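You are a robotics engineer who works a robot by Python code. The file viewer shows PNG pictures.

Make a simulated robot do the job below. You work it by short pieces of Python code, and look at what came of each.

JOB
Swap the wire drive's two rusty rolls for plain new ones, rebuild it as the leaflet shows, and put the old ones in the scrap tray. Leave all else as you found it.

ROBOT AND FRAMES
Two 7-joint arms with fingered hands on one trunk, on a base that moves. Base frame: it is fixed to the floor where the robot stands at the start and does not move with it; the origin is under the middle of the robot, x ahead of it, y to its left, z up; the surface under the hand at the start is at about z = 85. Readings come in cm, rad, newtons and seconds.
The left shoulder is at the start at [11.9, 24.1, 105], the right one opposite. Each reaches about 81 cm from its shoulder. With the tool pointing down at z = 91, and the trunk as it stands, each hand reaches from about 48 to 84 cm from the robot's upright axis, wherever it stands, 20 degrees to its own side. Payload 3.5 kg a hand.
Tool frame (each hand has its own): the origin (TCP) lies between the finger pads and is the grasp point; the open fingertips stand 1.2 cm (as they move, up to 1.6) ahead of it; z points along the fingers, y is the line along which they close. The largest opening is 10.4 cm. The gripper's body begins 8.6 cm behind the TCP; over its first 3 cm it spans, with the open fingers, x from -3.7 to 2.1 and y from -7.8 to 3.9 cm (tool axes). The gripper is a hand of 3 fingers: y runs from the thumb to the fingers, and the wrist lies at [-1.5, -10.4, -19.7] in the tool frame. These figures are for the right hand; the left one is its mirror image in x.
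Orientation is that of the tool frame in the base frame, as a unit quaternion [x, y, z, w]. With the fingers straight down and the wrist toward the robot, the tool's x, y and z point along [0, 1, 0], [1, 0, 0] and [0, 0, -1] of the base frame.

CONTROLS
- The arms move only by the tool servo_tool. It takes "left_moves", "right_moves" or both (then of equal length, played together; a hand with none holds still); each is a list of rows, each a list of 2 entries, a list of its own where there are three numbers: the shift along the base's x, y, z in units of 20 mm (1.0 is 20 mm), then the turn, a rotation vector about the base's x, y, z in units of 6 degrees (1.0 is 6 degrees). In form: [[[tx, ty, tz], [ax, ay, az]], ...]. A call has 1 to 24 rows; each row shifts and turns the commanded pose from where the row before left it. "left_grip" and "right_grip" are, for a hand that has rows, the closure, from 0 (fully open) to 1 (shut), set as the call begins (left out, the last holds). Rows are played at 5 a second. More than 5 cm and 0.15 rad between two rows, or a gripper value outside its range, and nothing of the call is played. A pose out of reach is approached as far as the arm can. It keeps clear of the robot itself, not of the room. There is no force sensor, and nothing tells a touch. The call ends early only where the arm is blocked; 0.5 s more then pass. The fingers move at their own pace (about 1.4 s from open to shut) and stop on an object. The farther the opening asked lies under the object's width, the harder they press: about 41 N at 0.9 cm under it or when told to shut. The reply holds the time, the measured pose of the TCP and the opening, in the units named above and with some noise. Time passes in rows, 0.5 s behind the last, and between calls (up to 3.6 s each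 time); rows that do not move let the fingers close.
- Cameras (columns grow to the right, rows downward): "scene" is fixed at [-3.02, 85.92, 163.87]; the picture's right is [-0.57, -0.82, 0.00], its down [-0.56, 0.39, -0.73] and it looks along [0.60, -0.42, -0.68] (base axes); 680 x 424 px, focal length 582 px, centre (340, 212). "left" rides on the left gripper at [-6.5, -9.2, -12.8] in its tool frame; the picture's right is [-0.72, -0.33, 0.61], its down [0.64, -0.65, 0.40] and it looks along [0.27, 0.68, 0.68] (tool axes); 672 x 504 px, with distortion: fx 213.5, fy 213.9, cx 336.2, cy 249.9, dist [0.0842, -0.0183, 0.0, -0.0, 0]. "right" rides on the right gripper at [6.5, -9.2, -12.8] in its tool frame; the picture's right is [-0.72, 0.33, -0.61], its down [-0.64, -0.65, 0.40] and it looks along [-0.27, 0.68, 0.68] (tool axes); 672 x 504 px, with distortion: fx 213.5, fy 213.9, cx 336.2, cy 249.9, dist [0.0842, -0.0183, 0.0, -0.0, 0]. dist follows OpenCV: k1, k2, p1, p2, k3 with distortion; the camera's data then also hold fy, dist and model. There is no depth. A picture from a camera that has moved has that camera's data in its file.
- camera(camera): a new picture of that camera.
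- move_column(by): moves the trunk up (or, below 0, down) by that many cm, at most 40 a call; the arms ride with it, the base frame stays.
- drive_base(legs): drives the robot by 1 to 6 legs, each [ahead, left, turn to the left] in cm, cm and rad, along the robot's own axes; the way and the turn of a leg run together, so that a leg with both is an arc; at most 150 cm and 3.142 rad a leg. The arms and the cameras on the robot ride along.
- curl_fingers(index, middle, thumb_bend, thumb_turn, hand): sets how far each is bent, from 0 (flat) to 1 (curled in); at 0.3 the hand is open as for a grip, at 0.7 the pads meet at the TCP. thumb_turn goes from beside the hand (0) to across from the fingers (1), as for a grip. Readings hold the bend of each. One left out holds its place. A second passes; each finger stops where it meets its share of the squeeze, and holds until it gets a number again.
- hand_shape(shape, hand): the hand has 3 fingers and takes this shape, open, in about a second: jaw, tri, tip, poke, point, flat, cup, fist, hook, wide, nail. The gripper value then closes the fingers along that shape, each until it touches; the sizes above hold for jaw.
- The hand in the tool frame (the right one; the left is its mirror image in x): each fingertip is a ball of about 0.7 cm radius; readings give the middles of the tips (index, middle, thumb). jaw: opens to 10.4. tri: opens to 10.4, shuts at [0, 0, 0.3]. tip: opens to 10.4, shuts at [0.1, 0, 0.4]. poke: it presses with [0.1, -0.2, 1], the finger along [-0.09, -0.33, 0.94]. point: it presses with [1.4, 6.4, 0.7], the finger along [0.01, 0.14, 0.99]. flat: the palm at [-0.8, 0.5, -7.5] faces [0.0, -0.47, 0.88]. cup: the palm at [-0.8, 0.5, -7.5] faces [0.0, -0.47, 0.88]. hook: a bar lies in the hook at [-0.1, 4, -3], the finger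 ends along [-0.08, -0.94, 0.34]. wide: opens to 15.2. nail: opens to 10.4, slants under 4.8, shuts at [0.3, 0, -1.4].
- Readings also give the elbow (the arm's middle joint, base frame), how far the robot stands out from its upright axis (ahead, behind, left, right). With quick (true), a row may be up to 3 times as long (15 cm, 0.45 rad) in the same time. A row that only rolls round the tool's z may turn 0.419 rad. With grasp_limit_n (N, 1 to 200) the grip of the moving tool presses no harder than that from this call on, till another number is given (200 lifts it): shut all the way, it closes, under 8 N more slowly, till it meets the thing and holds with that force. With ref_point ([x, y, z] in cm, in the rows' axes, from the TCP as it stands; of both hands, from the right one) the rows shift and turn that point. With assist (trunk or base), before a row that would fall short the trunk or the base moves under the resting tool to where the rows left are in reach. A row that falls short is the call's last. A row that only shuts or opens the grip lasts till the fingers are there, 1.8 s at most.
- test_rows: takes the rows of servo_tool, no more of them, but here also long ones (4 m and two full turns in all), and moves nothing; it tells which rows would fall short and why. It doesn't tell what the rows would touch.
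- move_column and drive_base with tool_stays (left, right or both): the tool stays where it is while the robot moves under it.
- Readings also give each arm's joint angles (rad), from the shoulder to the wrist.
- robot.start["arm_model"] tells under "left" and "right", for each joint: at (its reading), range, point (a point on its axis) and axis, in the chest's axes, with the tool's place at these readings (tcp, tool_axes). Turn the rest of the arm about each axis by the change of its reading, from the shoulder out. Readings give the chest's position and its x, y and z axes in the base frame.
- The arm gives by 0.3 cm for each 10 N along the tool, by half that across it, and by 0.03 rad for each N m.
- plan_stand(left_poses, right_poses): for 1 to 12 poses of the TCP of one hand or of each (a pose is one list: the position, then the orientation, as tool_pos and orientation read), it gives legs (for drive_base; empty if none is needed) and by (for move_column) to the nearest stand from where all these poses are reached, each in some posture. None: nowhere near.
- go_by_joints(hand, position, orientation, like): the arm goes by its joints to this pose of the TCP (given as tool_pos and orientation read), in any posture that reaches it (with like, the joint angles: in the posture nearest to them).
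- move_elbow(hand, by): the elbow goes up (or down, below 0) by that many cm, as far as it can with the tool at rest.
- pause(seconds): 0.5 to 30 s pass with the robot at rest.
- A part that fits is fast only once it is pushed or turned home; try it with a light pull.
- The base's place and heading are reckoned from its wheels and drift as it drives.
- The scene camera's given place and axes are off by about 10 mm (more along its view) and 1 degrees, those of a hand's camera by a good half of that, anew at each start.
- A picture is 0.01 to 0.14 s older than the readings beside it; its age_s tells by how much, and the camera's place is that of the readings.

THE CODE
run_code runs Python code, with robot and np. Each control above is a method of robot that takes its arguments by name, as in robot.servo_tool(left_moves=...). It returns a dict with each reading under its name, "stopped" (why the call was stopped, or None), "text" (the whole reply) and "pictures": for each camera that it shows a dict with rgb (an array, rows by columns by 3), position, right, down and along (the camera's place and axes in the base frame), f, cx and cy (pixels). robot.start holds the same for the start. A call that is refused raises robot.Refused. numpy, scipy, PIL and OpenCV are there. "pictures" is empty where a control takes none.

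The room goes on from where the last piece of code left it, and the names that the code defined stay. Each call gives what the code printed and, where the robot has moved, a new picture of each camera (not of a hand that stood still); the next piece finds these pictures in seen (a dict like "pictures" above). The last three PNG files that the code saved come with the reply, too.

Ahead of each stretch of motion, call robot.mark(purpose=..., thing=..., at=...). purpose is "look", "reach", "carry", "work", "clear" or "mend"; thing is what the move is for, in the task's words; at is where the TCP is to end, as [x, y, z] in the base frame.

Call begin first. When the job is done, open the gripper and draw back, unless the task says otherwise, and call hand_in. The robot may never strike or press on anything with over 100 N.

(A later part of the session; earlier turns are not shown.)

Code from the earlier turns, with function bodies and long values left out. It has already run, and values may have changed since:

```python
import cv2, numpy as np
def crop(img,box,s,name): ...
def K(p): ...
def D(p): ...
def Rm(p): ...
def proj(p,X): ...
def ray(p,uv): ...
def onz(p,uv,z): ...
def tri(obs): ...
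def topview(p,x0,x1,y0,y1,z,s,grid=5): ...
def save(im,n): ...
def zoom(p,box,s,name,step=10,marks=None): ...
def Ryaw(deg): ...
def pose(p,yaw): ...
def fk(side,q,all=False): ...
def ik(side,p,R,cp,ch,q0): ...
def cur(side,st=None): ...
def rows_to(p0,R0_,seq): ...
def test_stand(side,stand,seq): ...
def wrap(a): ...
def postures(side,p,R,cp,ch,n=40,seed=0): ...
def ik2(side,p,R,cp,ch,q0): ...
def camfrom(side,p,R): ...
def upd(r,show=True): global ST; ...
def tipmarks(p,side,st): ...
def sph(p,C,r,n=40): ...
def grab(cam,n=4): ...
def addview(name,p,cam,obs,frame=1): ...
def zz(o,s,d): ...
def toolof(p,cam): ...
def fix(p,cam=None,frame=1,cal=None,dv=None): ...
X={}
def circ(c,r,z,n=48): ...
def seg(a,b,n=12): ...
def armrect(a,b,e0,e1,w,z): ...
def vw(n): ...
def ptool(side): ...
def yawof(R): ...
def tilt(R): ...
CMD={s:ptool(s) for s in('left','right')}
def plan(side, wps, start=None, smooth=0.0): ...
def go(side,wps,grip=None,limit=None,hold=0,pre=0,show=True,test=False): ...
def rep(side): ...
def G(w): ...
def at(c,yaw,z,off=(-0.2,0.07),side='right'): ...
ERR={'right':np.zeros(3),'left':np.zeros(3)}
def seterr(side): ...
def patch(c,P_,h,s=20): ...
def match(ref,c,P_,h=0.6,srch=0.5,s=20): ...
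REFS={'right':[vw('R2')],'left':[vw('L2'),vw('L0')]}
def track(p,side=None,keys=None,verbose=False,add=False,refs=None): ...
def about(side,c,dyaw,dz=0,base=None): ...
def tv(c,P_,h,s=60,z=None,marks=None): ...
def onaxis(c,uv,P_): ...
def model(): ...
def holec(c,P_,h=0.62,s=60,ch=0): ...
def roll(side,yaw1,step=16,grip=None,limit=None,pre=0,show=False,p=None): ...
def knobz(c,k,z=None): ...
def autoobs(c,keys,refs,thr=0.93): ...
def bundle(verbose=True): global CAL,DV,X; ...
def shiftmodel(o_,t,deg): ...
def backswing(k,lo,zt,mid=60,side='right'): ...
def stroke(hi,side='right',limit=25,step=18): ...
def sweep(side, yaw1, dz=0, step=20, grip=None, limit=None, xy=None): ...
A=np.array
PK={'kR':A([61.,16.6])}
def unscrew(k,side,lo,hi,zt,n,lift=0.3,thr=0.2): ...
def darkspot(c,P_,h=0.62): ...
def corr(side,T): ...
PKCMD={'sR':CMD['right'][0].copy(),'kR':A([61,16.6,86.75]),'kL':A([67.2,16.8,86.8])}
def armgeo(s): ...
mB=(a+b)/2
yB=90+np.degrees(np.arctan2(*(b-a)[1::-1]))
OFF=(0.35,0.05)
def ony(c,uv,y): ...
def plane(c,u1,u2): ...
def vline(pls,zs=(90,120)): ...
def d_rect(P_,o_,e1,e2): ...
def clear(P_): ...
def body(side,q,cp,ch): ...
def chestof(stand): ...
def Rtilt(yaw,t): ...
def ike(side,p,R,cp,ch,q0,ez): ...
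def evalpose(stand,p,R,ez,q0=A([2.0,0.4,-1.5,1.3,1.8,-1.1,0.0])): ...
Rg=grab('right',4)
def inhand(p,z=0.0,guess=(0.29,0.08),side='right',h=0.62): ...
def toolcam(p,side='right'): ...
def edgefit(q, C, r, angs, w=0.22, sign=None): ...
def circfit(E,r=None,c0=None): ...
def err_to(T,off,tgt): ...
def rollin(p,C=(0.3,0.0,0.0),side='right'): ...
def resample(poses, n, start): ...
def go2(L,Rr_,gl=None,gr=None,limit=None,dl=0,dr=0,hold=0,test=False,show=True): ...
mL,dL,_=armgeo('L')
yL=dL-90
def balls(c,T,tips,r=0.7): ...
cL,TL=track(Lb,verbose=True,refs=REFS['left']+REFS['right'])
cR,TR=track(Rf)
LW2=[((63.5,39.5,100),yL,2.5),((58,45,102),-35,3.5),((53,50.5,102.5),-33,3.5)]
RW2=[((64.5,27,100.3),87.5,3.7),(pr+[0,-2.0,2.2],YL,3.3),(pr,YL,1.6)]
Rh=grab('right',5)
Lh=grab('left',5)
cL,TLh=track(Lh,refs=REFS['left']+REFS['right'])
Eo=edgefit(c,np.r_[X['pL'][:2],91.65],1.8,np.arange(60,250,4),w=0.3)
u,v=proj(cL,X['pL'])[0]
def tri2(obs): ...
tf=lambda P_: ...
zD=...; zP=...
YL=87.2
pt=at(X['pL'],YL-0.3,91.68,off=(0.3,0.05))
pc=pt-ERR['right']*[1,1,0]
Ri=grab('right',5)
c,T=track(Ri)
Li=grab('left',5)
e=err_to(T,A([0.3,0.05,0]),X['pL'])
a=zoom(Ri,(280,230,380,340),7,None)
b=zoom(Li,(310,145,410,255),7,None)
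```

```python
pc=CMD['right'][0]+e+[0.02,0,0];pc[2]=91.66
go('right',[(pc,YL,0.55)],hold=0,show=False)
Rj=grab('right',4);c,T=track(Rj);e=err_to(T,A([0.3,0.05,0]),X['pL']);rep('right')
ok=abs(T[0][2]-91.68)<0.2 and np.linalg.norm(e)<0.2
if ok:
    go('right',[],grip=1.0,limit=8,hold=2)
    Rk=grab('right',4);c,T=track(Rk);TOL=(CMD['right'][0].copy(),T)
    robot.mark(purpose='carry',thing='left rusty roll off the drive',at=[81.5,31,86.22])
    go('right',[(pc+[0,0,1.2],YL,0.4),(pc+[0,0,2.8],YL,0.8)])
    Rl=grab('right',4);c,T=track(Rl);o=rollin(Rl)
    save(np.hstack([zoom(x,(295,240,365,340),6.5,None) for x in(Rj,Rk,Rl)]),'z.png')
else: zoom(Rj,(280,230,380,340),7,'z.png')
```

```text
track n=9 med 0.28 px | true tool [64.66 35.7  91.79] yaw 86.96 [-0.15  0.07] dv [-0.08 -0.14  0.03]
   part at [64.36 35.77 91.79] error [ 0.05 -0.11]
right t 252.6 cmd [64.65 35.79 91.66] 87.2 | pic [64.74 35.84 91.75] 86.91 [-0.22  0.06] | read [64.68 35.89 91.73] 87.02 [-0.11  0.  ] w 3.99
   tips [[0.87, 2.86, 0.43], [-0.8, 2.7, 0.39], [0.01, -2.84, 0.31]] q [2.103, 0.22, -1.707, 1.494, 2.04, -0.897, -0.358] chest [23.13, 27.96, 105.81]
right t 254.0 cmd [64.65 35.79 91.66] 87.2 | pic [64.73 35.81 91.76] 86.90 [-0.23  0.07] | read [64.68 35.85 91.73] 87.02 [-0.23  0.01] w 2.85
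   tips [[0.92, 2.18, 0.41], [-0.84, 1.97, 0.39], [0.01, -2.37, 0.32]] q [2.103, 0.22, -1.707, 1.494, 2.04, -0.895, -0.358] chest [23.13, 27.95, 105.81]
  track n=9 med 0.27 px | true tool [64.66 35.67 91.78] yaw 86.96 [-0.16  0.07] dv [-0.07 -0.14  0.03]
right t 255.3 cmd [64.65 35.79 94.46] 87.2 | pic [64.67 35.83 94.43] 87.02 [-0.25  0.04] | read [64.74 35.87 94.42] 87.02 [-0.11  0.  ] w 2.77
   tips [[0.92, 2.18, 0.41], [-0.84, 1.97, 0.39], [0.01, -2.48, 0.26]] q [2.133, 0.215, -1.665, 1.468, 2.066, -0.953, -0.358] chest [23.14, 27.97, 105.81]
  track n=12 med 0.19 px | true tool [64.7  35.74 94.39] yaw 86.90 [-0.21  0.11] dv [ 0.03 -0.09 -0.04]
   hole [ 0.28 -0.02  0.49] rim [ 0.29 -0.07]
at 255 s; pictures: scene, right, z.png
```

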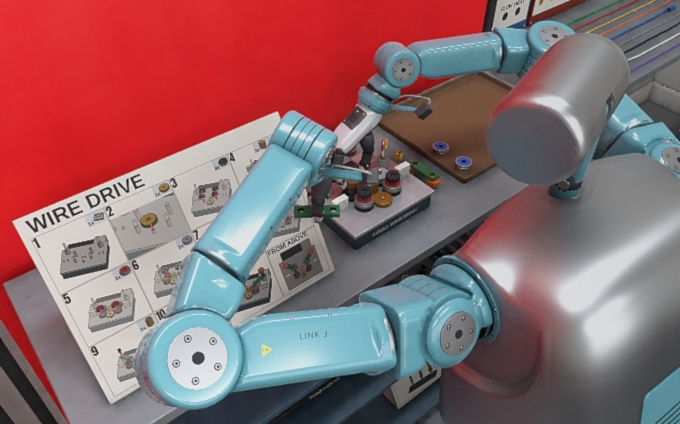

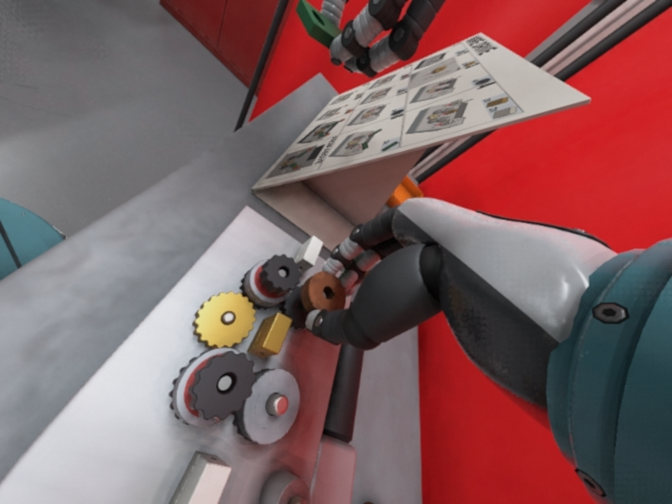

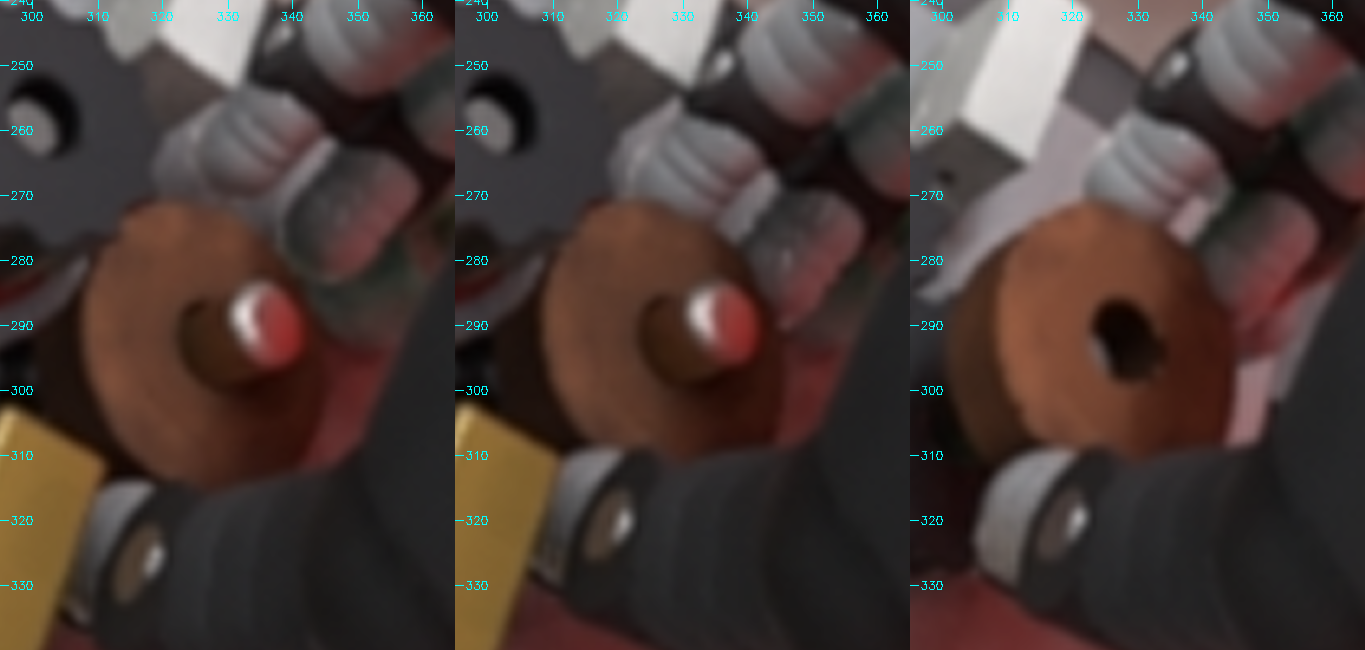

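```python
p=CMD['right'][0].copy();pk=A([81.5,31.0,86.32])
W=[(p+[0,-0.1,2.6],YL,1.4),(p+[1.0,-0.8,4.6],YL-2,2.2),((72,33,99.2),72,3.3),((79,31.5,96.5),54,3.3),(pk+[-0.2,0,5],47,3),(pk+[0,0,1.0],47,2),(pk,47,0.5)]
go('right',W,test=True)
go('right',W,hold=0)
Rm_=grab('right',3);zoom(Rm_,(280,240,380,340),7,'z.png');
```

```text
every row is in reach
right t 259.1 cmd [81.5  31.   86.32] 47.0 | pic [81.29 31.07 86.23] 47.16 [0.15 0.23] | read [81.49 31.1  86.29] 47.18 [0.13 0.32] w 2.91
   tips [[0.92, 1.98, 0.41], [-0.9, 2.01, 0.38], [-0.14, -2.52, 0.34]] q [2.039, 0.087, -1.92, 0.991, 1.904, -0.75, 0.016] chest [23.29, 27.98, 105.67]
at 259 s; pictures: scene, right, z.png
```

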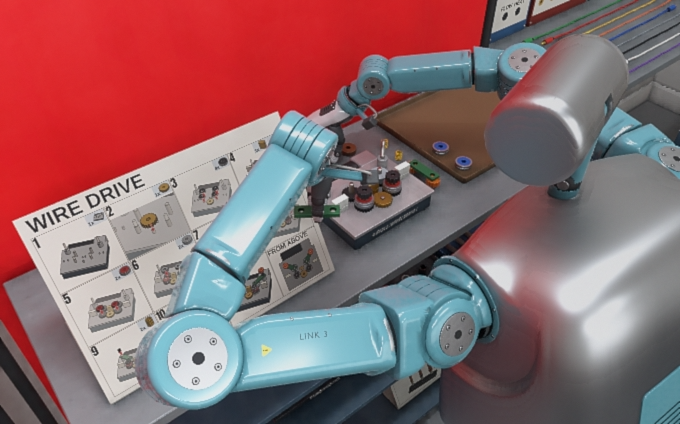

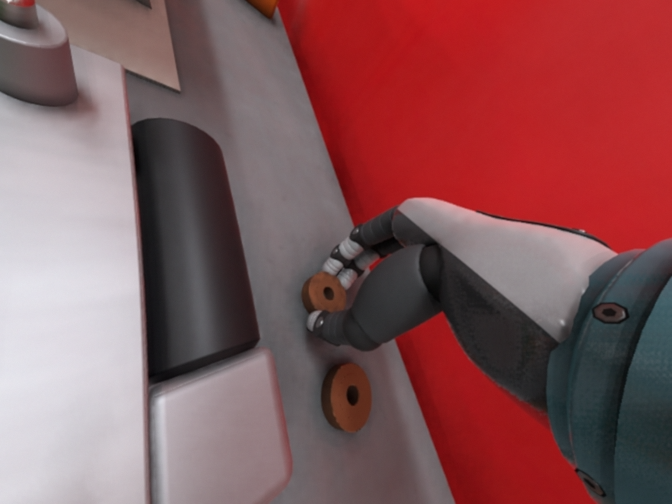

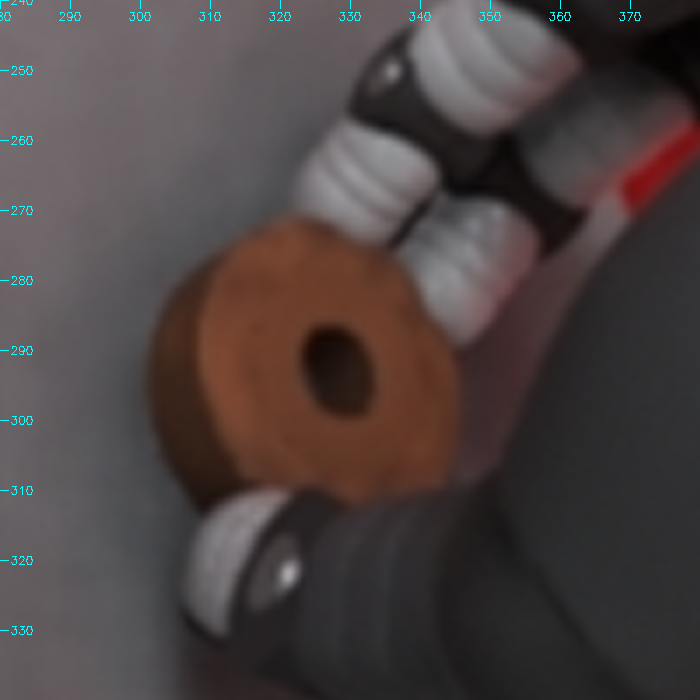

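```python
p=CMD['right'][0].copy();PKCMD['oL']=p.copy()
robot.mark(purpose='clear',thing='left rusty roll',at=(p+[0,0,3]).tolist())
go('right',[(p+[0,0,0.8],47,0.8),(p+[-0.1,-0.2,3.0],47,2.2)],grip=G(4.7),pre=1,show=False)
Rn=grab('right',3);c=fix(Rn);PK['oL']=darkspot(c,(81.2,31.2,86.33));PK['oR2']=darkspot(c,(81.15,24.26,86.33));print(PK)
robot.mark(purpose='reach',thing='second plain new roll',at=[67.6,-16.7,86.7])
h=at(X['n2'],42,90.5,off=OFF)
W=[((80.5,25,93),46,3.5),((76,8,96),44,4.5),((69.5,-11,95),42,4.5),(h+[0.3,1,1.5],42,3),(h,42,2)]
go('right',W,test=True);go('right',W,hold=1)
Rr=grab('right',5);c=fix(Rr);P_,R=toolof(Rr,'right')
Q=darkspot(c,X['n2']);print(Q,'tool frame',R.T@(Q-P_),P_)
zoom(Rr,(260,240,380,360),7,'z.png',marks=np.vstack([proj(c,circ(Q,1.8,86.72)),proj(c,circ(Q,0.5,86.72,16)),proj(c,circ(Q,1.8,85.5))]) if np.isfinite(Q).all() else None);
```

```text
{'kR': array([61.17, 16.93, 87.13]), 'kL': array([67.15, 17.07, 87.13]), 'sR': array([72.49, 16.58, 86.98]), 'sL': array([77.78, 16.61, 86.98]), 'oR': array([81.15, 24.26, 86.33]), 'oL': array([81.04, 31.19, 86.33]), 'oR2': array([81.13, 24.3 , 86.33])}
every row is in reach
right t 264.4 cmd [ 67.64 -16.72  90.5 ] 42.0 | pic [ 67.66 -16.69  90.88] 41.84 [0.23 0.02] | read [ 67.81 -16.56  90.83] 41.95 [0.05 0.1 ] w 4.43
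   tips [[0.89, 2.93, 0.34], [-0.81, 3.16, 0.41], [-0.13, -3.2, 0.33]] q [2.267, 1.367, -1.899, 1.503, 2.04, -1.133, -0.686] chest [23.16, 28.03, 105.72]
[ 67.54 -16.69  86.72] tool frame [ 0.09 -0.1   4.16] [ 67.66 -16.69  90.88]
at 264 s; pictures: scene, right, z.png
```

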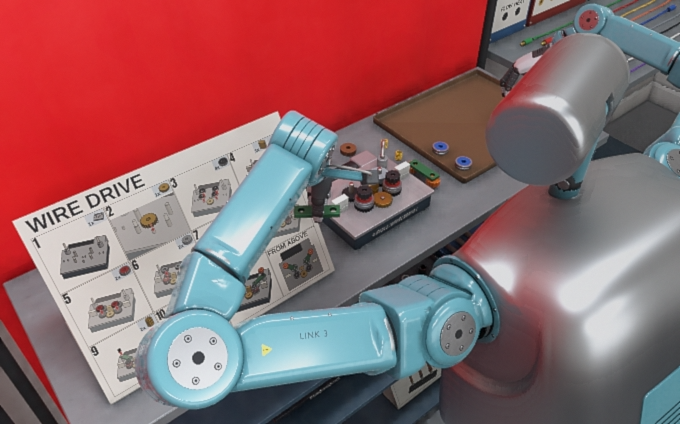

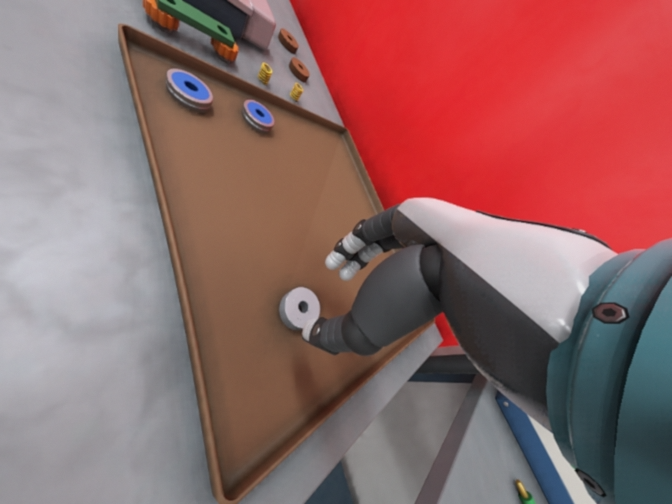

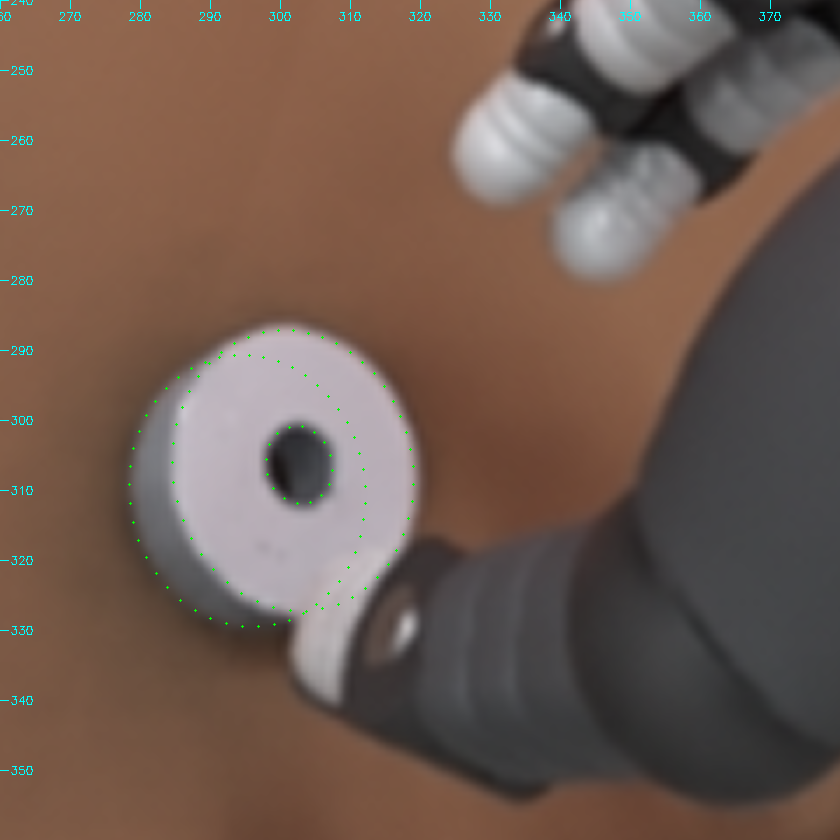

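```python
p=at(Q,42,86.72,off=OFF)-(P_-CMD['right'][0])*[1,1,0];print(p)
go('right',[(p+[0,0,1.6],42,1.2),(p,42,0.8)],show=True)
Rg2=grab('right',4);o=rollin(Rg2,C=(0.2,0.1,0));
q=toolcam(Rg2)
save(np.hstack([zoom(x,(285,240,365,340),7,None) for x in(Rg,Rg2)]),'z.png')
```

```text
[ 67.72 -17.01  86.72]
right t 265.6 cmd [ 67.72 -17.01  86.72] 42.0 | pic [ 67.74 -17.04  86.8 ] 41.86 [ 0.1  -0.09] | read [ 67.76 -16.96  87.02] 41.95 [0. 0.] w 4.43
   tips [[0.89, 2.93, 0.34], [-0.81, 3.16, 0.41], [-0.13, -3.2, 0.33]] q [2.175, 1.374, -1.913, 1.506, 2.051, -1.038, -0.738] chest [23.18, 28.03, 105.72]
   hole [ 0.33 -0.08  0.5 ] rim [ 0.3  -0.09]
at 266 s; pictures: scene, right, z.png
```

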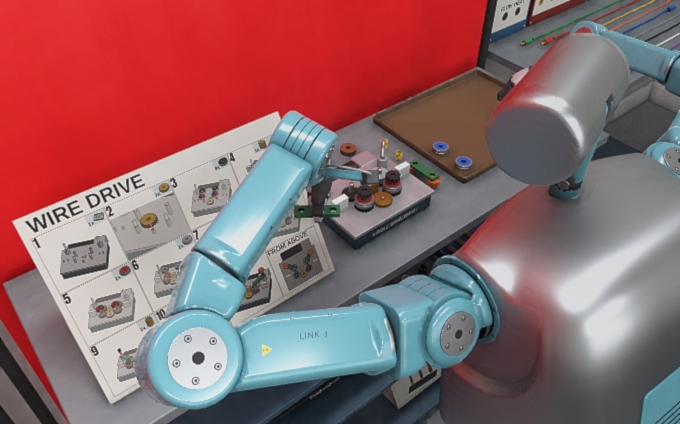

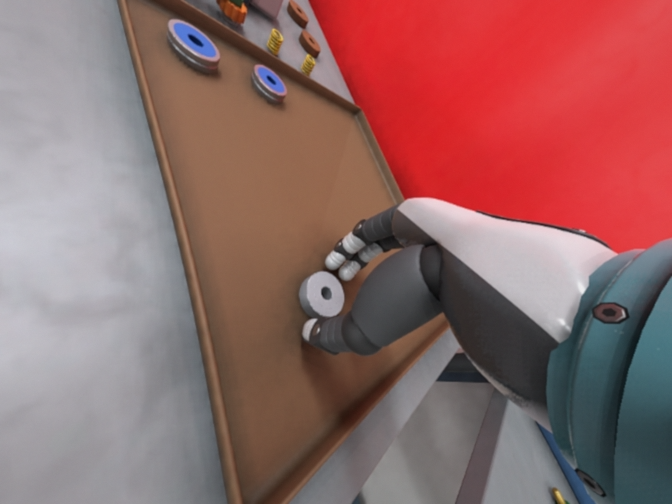

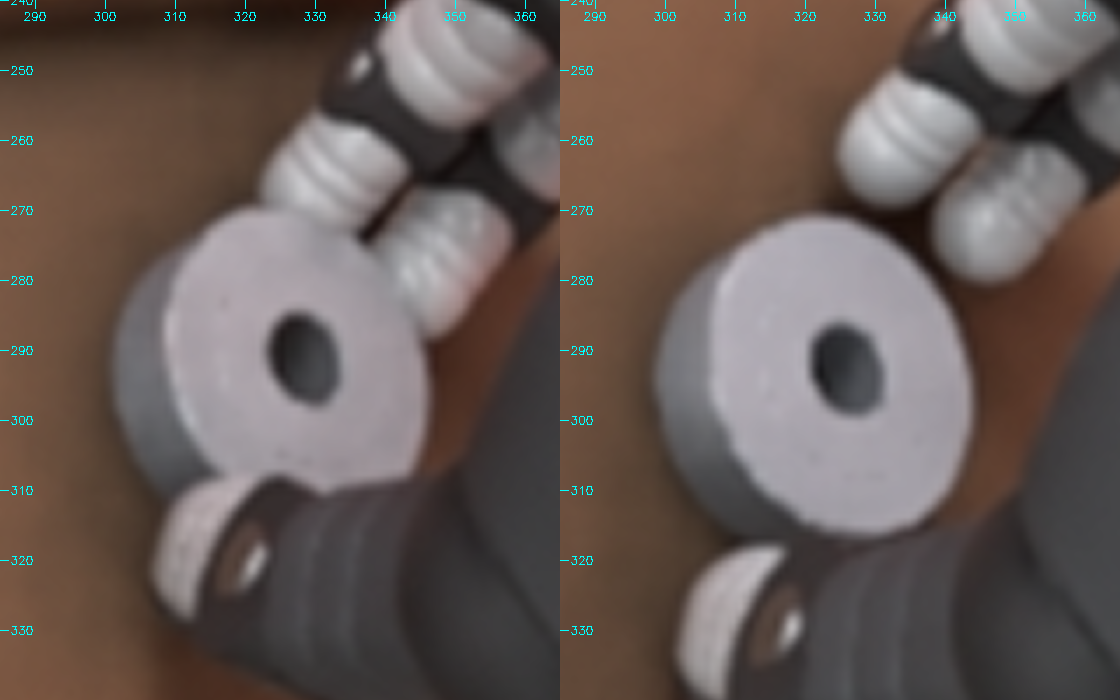

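```python
p=CMD['right'][0]+[0,0,-0.2]
go('right',[(p,42,0.5)],show=False)
go('right',[],grip=1.0,limit=8,hold=2)
Rg2=grab('right',4);offn=rollin(Rg2)
pL1=at(X['pL'],YL-0.3,97.6,off=offn[:2])-A([0.05,-0.1,0])
robot.mark(purpose='carry',thing='second plain new roll to the left pin',at=at(X['pL'],YL,91.68,off=offn[:2]).tolist())
W=[(p+[0,0,1.0],42,1.0),(p+[-0.3,1.5,5.0],45,2.5),((66,0,97.5),58,4.3),((64.6,18,100),75,4.5),((64.5,30,99.8),85,4),(pL1+[0,-1.2,1.2],YL,3),(pL1,YL,1.0)]
go('right',W,test=True)
save(np.hstack([zoom(x,(285,240,365,340),7,None) for x in(Rg,Rg2)]),'z.png')
if abs(offn[0]-0.3)<0.2 and abs(offn[1])<0.25:
    go('right',W,hold=1)
    Ra2=grab('right',5);c,T=track(Ra2);offn=rollin(Ra2);e=err_to(T,offn,X['pL'])
    zoom(Ra2,(250,220,380,350),7,'z2.png',marks=proj(c,circ(X['pL']+[0.04,0.05,0],0.36,92.85,16)));
```

```text
right t 267.4 cmd [ 67.72 -17.01  86.52] 42.0 | pic [ 67.8  -16.82  86.5 ] 41.84 [ 0.15 -0.1 ] | read [ 67.76 -16.91  86.59] 41.95 [0.15 0.06] w 3.07
   tips [[0.91, 2.08, 0.37], [-0.86, 2.02, 0.3], [-0.04, -2.47, 0.35]] q [2.166, 1.374, -1.915, 1.506, 2.051, -1.03, -0.742] chest [23.18, 28.04, 105.72]
   hole [ 0.24 -0.12  0.52] rim [ 0.29 -0.12]
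every row is in reach
right t 272.1 cmd [64.63 35.86 97.6 ] 87.2 | pic [64.92 35.96 97.82] 87.09 [0.01 0.1 ] | read [64.93 35.94 97.75] 87.14 [-0.23  0.12] w 2.79
   tips [[0.91, 2.08, 0.37], [-1.02, 1.87, 0.36], [0.03, -2.4, 0.28]] q [2.258, 0.195, -1.719, 1.414, 2.222, -0.965, -0.419] chest [23.37, 27.97, 105.41]
  track n=14 med 0.18 px | true tool [64.93 35.77 97.77] yaw 87.02 [-0.01  0.31] dv [ 0.   -0.19 -0.05]
   hole [ 0.26 -0.03  0.51] rim [ 0.29 -0.08]
   part at [64.65 35.73 97.77] error [-0.24 -0.07]
at 272 s; pictures: scene, right, z.png, z2.png
```

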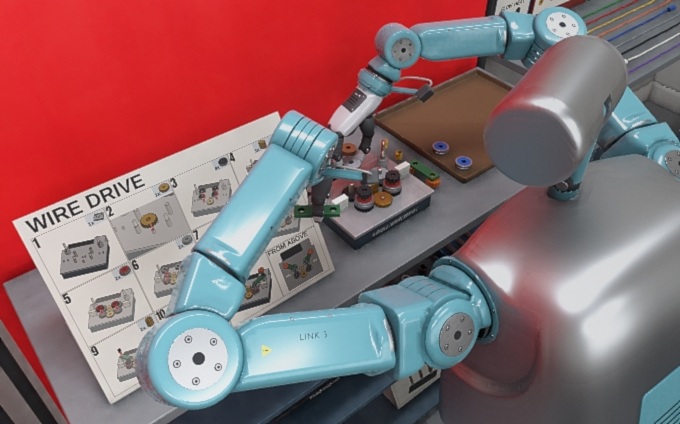

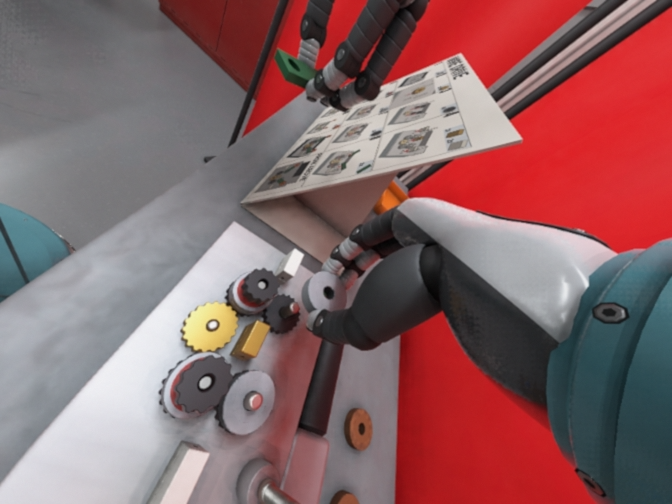

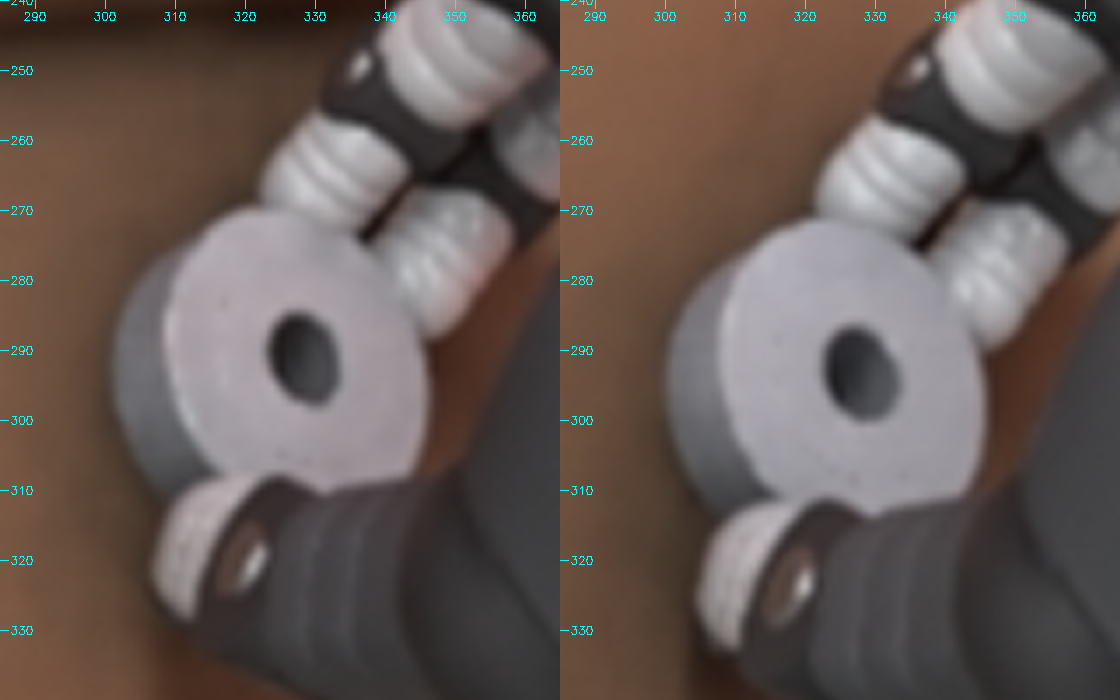

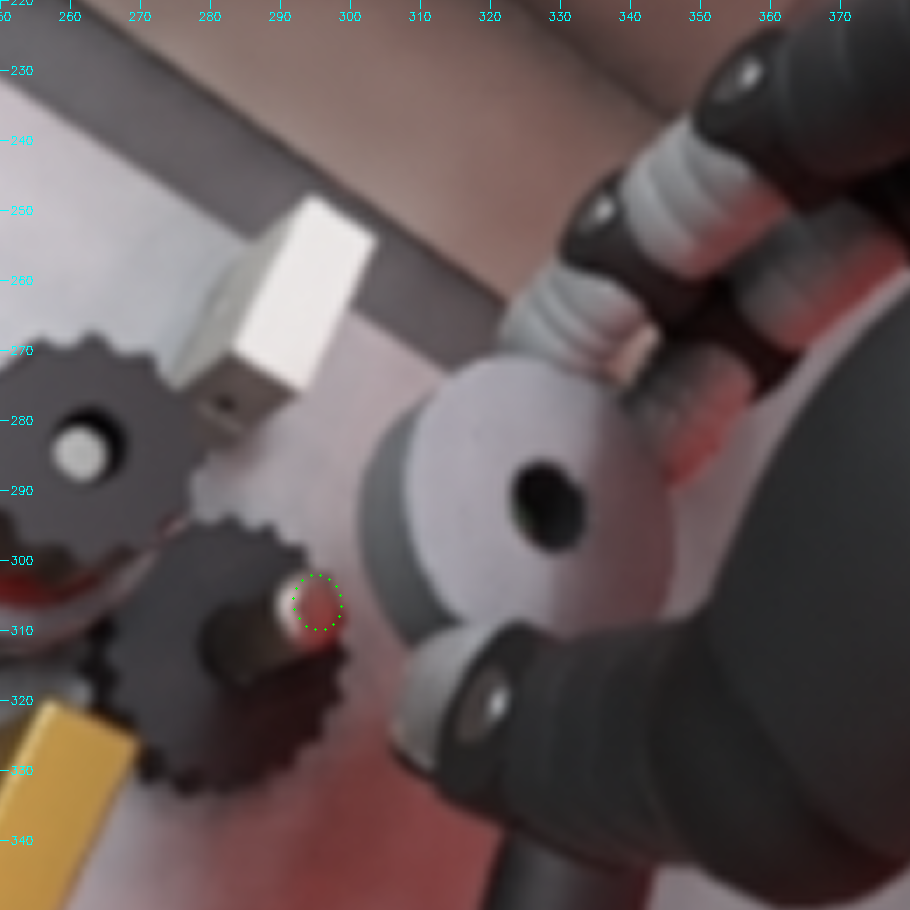

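```python
p2=A([64.57,35.8,94.3])
go('right',[(np.r_[p2[:2],96.4],YL,1.2),(p2,YL,0.7)],hold=1)
Rb2=grab('right',5);c,T=track(Rb2);offn=rollin(Rb2);e=err_to(T,offn,X['pL'])
zoom(Rb2,(280,230,380,340),7,'z.png');
```

```text
right t 273.7 cmd [64.57 35.8  94.3 ] 87.2 | pic [64.72 35.98 94.29] 87.28 [-0.01  0.14] | read [64.65 35.91 94.3 ] 87.14 [0.01 0.23] w 2.8
   tips [[1.02, 2.17, 0.48], [-0.96, 1.91, 0.35], [0.03, -2.4, 0.28]] q [2.213, 0.204, -1.768, 1.466, 2.183, -0.885, -0.414] chest [23.2, 27.92, 105.58]
  track n=12 med 0.23 px | true tool [64.8  35.75 94.31] yaw 87.10 [-0.02  0.23] dv [ 0.08 -0.23  0.02]
   hole [0.25 0.01 0.52] rim [ 0.28 -0.04]
   part at [64.54 35.74 94.31] error [-0.13 -0.09]
at 274 s; pictures: scene, right, z.png
```

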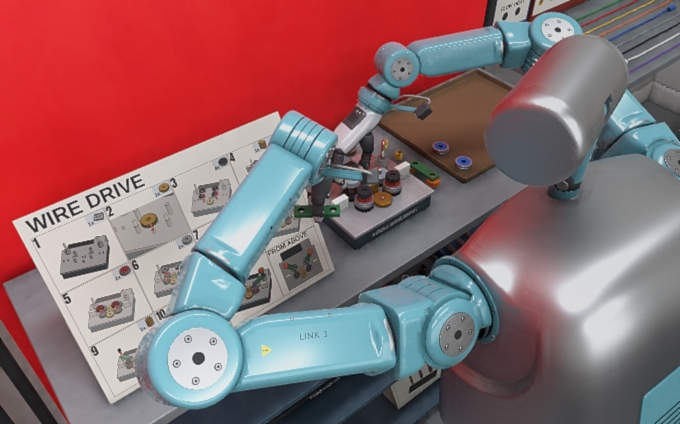

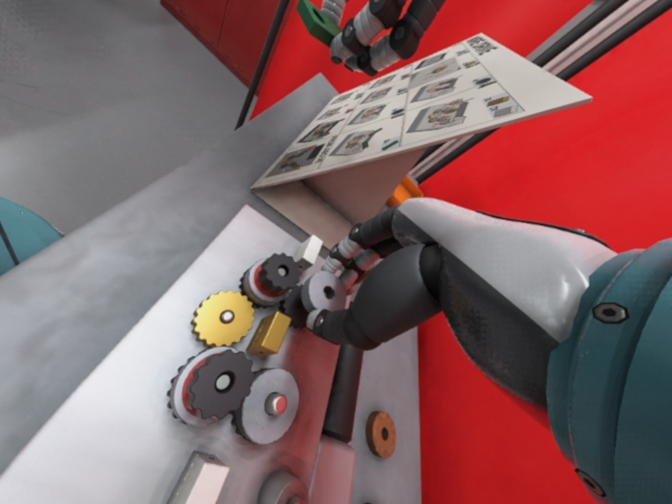

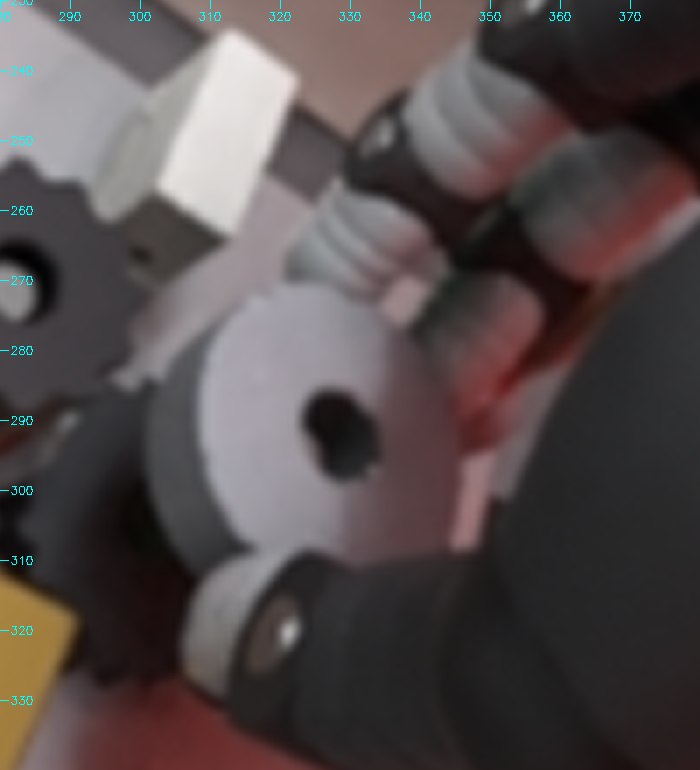

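```python
p3=CMD['right'][0]+e;p3[2]=93.3
go('right',[(p3+[0,0,0.9],YL,0.3),(p3,YL,0.25)],hold=0)
Rc2=grab('right',5);c,T=track(Rc2);o=rollin(Rc2);e=err_to(T,o,X['pL'])
save(np.hstack([zoom(p,(280,240,370,340),7,None) for p in(Rb2,Rc2)]),'z.png')
```

```text
right t 275.2 cmd [64.44 35.71 93.3 ] 87.2 | pic [64.63 35.67 93.4 ] 87.11 [0.01 0.15] | read [64.56 35.77 93.49] 87.14 [0.01 0.34] w 2.78
   tips [[1.01, 2.0, 0.42], [-0.96, 1.91, 0.35], [-0.02, -2.21, 0.27]] q [2.203, 0.213, -1.777, 1.489, 2.166, -0.866, -0.403] chest [23.19, 27.92, 105.58]
  track n=11 med 0.21 px | true tool [64.64 35.61 93.45] yaw 87.04 [-0.03  0.19] dv [ 0.01 -0.06  0.06]
   hole [0.26 0.01 0.52] rim [ 0.26 -0.02]
   part at [64.38 35.62 93.45] error [0.03 0.03]
at 275 s; pictures: scene, right, z.png
```

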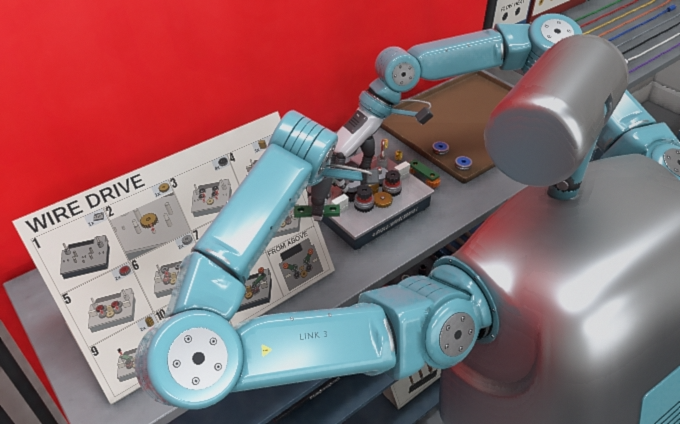

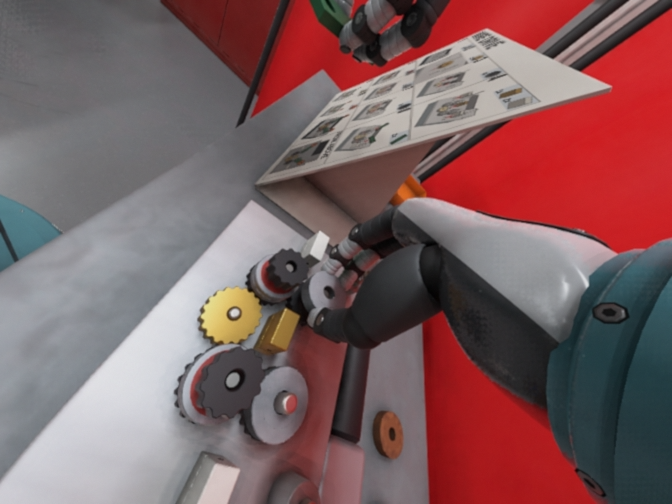

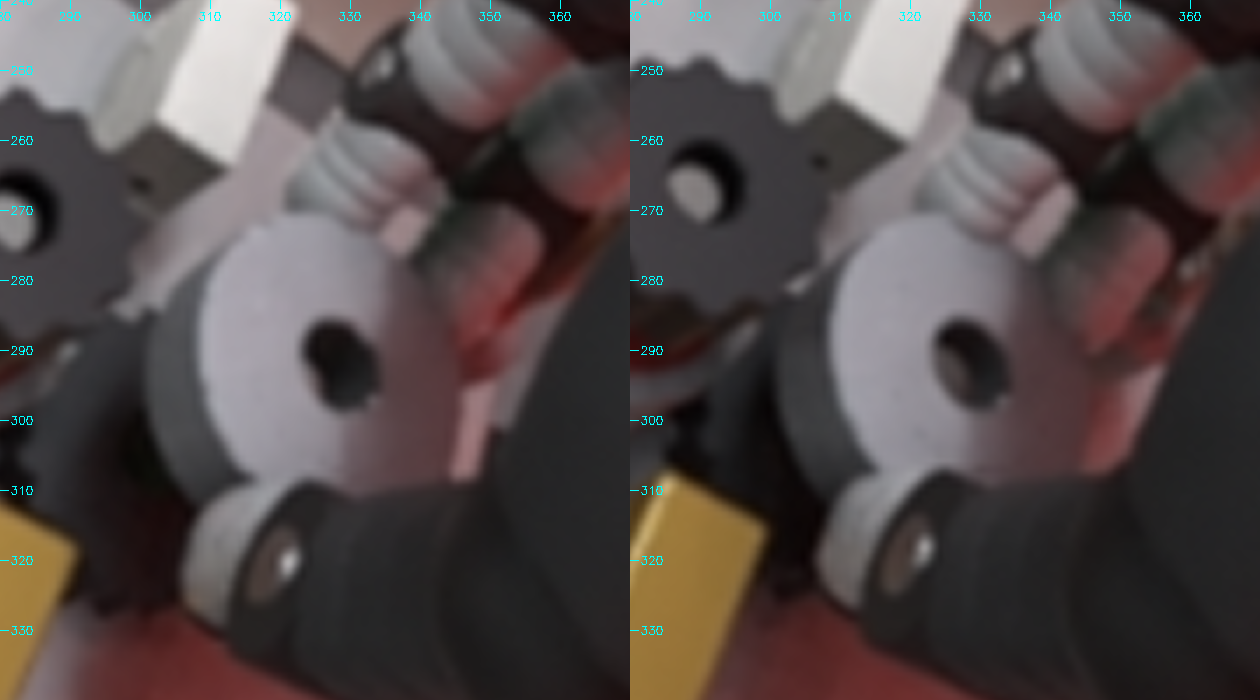

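```python
p4=CMD['right'][0]+e*0.7;p4[2]=91.5
go('right',[(p4+[0,0,0.5],YL,0.45),(p4,YL,0.25)],hold=0)
Rd2=grab('right',5);ims=[]
for p in(Rk,Rd2):
    c,T=track(p);Eo=edgefit(c,np.r_[X['pL'][:2],91.65],1.8,np.arange(120,250,4),w=0.3);print(circfit(Eo,1.82,X['pL']))
    ims.append(tv(c,X['pL'],2.5,s=100,z=91.65))
save(np.hstack(ims),'z.png')
```

```text
right t 276.7 cmd [64.47 35.73 91.5 ] 87.2 | pic [64.61 35.84 91.76] 87.12 [0.08 0.32] | read [64.56 35.82 91.75] 87.14 [0.01 0.34] w 2.85
   tips [[0.99, 1.92, 0.42], [-0.89, 1.79, 0.32], [-0.06, -2.31, 0.32]] q [2.173, 0.213, -1.791, 1.506, 2.133, -0.831, -0.396] chest [23.19, 27.91, 105.59]
  track n=9 med 0.27 px | true tool [64.66 35.67 91.78] yaw 86.96 [-0.16  0.07] dv [-0.07 -0.14  0.03]
(array([64.44, 35.74,  1.  ]), np.float64(0.011457726044002366))
  track n=9 med 0.29 px | true tool [64.61 35.69 91.73] yaw 87.13 [0.19 0.4 ] dv [ 0.   -0.15 -0.03]
(array([64.43, 35.71,  1.  ]), np.float64(0.019381516037170272))
at 277 s; pictures: scene, right, z.png
```

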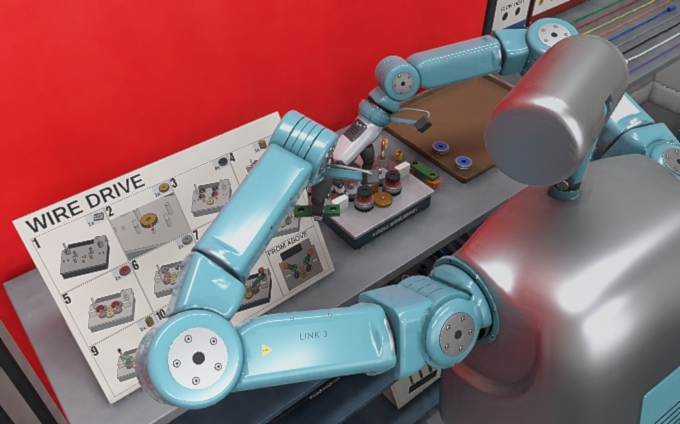

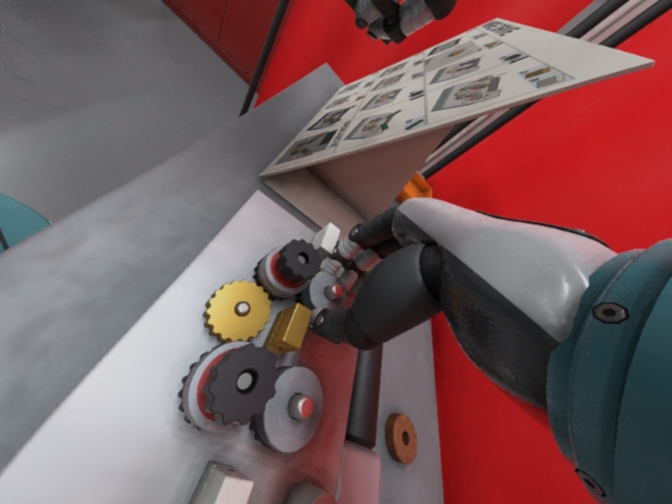

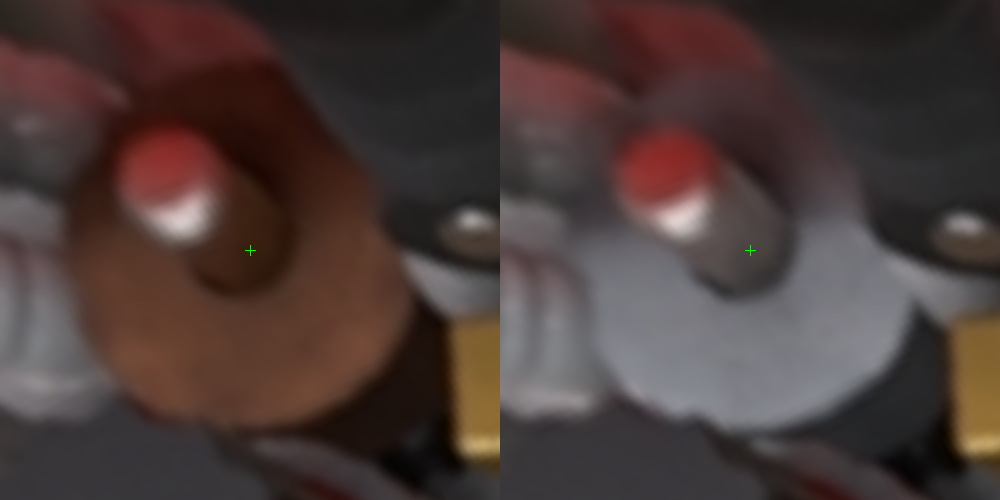

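```python
p0=CMD['right'][0].copy()
robot.mark(purpose='clear',thing='second plain new roll',at=(p0+[0,0,5.5]).tolist())
go('right',[(p0+[0.02,0,0.7],YL,0.7),(p0+[0.06,0.05,3.0],YL,1.2),(p0+[0,-0.3,5.8],YL,1.5)],grip=G(4.1),pre=1,show=False)
Re2=grab('right',4);c,T=track(Re2)
save(np.hstack([tv(track(Rh)[0],X['pL'],2.5,s=90,z=91.65),tv(c,X['pL'],2.5,s=90,z=91.65)]),'z.png')
robot.mark(purpose='carry',thing='left green arm back onto its pins',at=np.r_[mL,92.55].tolist())
pLh=A([65.91,37.4,98.4])
LW3=[((58,45,102),-35,3.2),((63.5,39.5,100.3),yL,3),(pLh+[-0.3,0.3,0.6],yL,2),(pLh,yL,0.8)]
RW3=[((64.4,31,99.5),88,3),((64.2,22,99),91,3.3),(np.r_[mB,96.0],yB,2.5)]
go2(LW3,RW3,gr=G(3.3),dl=3,hold=1)
Lf=grab('left',6);cL,TL=track(Lf,refs=REFS['left']);Rf3=grab('right',8);cR,TR=track(Rf3)
u,v=proj(cR,TL[0])[0]
save(np.hstack([zoom(Lf,(300,235,390,335),7,None),zoom(Rf3,(u-45,v-40,u+45,v+60),7,None)]),'z2.png')
```

```text
track n=14 med 0.11 px | true tool [64.46 35.24 97.45] yaw 86.99 [0.01 0.25] dv [ 0.01 -0.07 -0.17]
  track n=14 med 0.04 px | true tool [64.85 35.45 96.96] yaw 88.64 [-0.13  0.21] dv [ 0.1  -0.11  0.04]
Traceback (most recent call last):
  File "code109", line 10, in <module>
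    go2(LW3,RW3,gr=G(3.3),dl=3,hold=1)
    ~~~^^^^^^^^^^^^^^^^^^^^^^^^^^^^^^^
  File "code89", line 10, in go2
    pl=[CMD['left']]*dl+plan('left',L);pr=[CMD['right']]*dr+plan('right',Rr_);n=max(len(pl),len(pr))+hold
                                                            ~~~~^^^^^^^^^^^^^
  File "code20", line 16, in plan
    n=max(1,int(np.ceil(np.linalg.norm(q-p)/v-1e-6)),int(np.ceil(ang/0.135)))
                                       ~^~
ValueError: operands could not be broadcast together with shapes (4,) (3,)
at 279 s; pictures: scene, right, z.png
```

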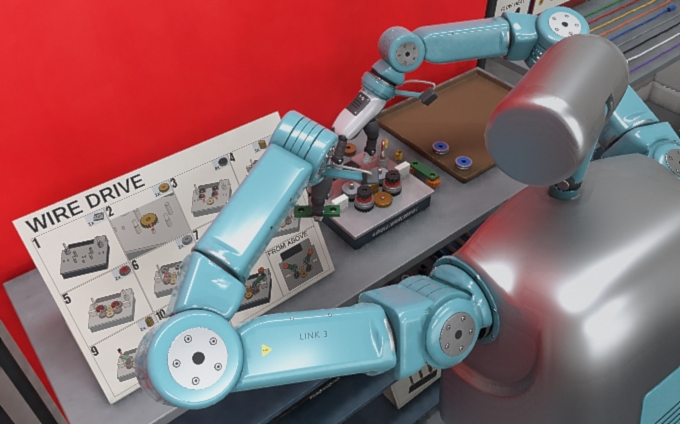

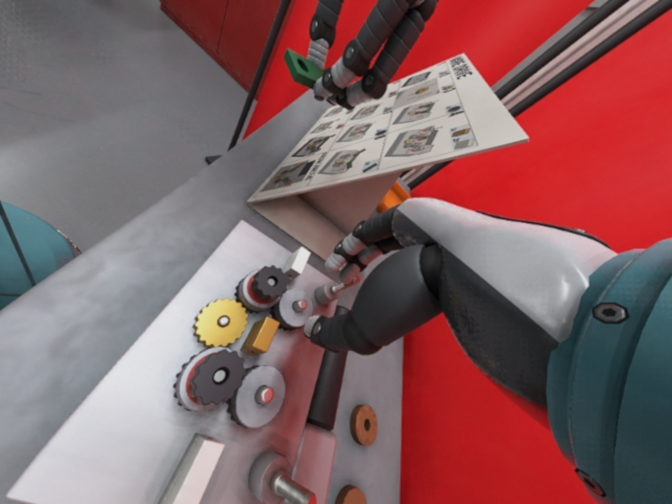

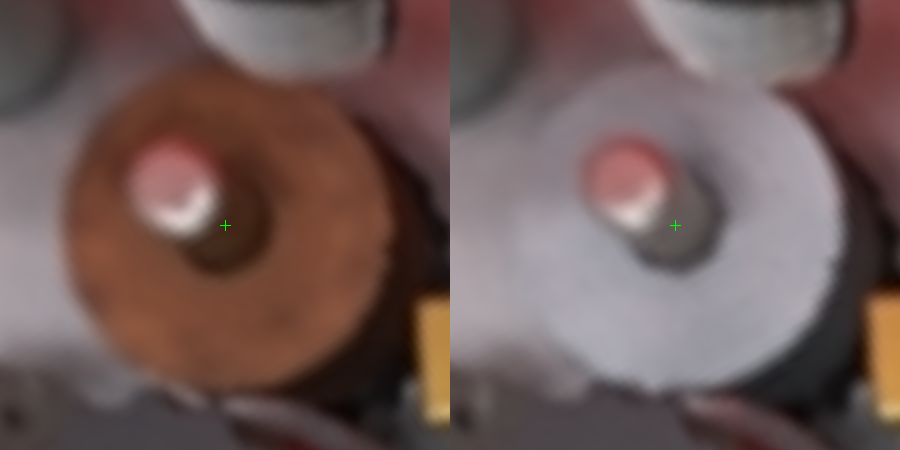

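```python
RW3=[((64.4,31,99.5),88,3),((64.2,22,99),91,3.3),(np.r_[mB[:2],96.0],yB,2.5)]
go2(LW3,RW3,gr=G(3.3),dl=3,hold=1)
Lf=grab('left',6);cL,TL=track(Lf,refs=REFS['left']);Rf3=grab('right',8);cR,TR=track(Rf3)
u,v=proj(cR,TL[0])[0]
save(np.hstack([zoom(Lf,(300,235,390,335),7,None),zoom(Rf3,(u-45,v-40,u+45,v+60),7,None)]),'z2.png')
```

```text
left t 282.3 cmd [65.91 37.4  98.4 ] -37.3 | pic [65.92 37.64 98.31] -37.22 [0.19 0.09] | read [65.93 37.65 98.27] -37.38 [0.1  0.31] w 1.25
   tips [[-0.8, 1.19, 0.39], [0.91, 1.06, 0.41], [-0.06, -1.49, 0.25]] q [-0.525, 2.449, 1.1, 2.002, 1.731, -0.855, 0.649] chest [23.21, 27.97, 105.47]
right t 282.3 cmd [64.17 16.96 96.  ] 92.4 | pic [64.18 17.19 96.19] 92.20 [-0.03  0.08] | read [64.08 17.32 96.07] 92.18 [0.11 0.12] w 3.31
   tips [[0.88, 2.35, 0.42], [-0.89, 2.44, 0.34], [0.04, -2.36, 0.33]] q [2.213, 0.728, -1.705, 1.703, 2.264, -1.134, -0.731] chest [23.21, 27.97, 105.47]
  track n=18 med 0.08 px | true tool [65.93 37.68 98.23] yaw -37.53 [0.01 0.04] dv [ 0.01  0.04 -0.07]
  track n=11 med 0.40 px | true tool [64.16 17.12 96.26] yaw 92.28 [-0.08  0.06] dv [-0.01 -0.06  0.06]
at 282 s; pictures: scene, right, left, z2.png
```

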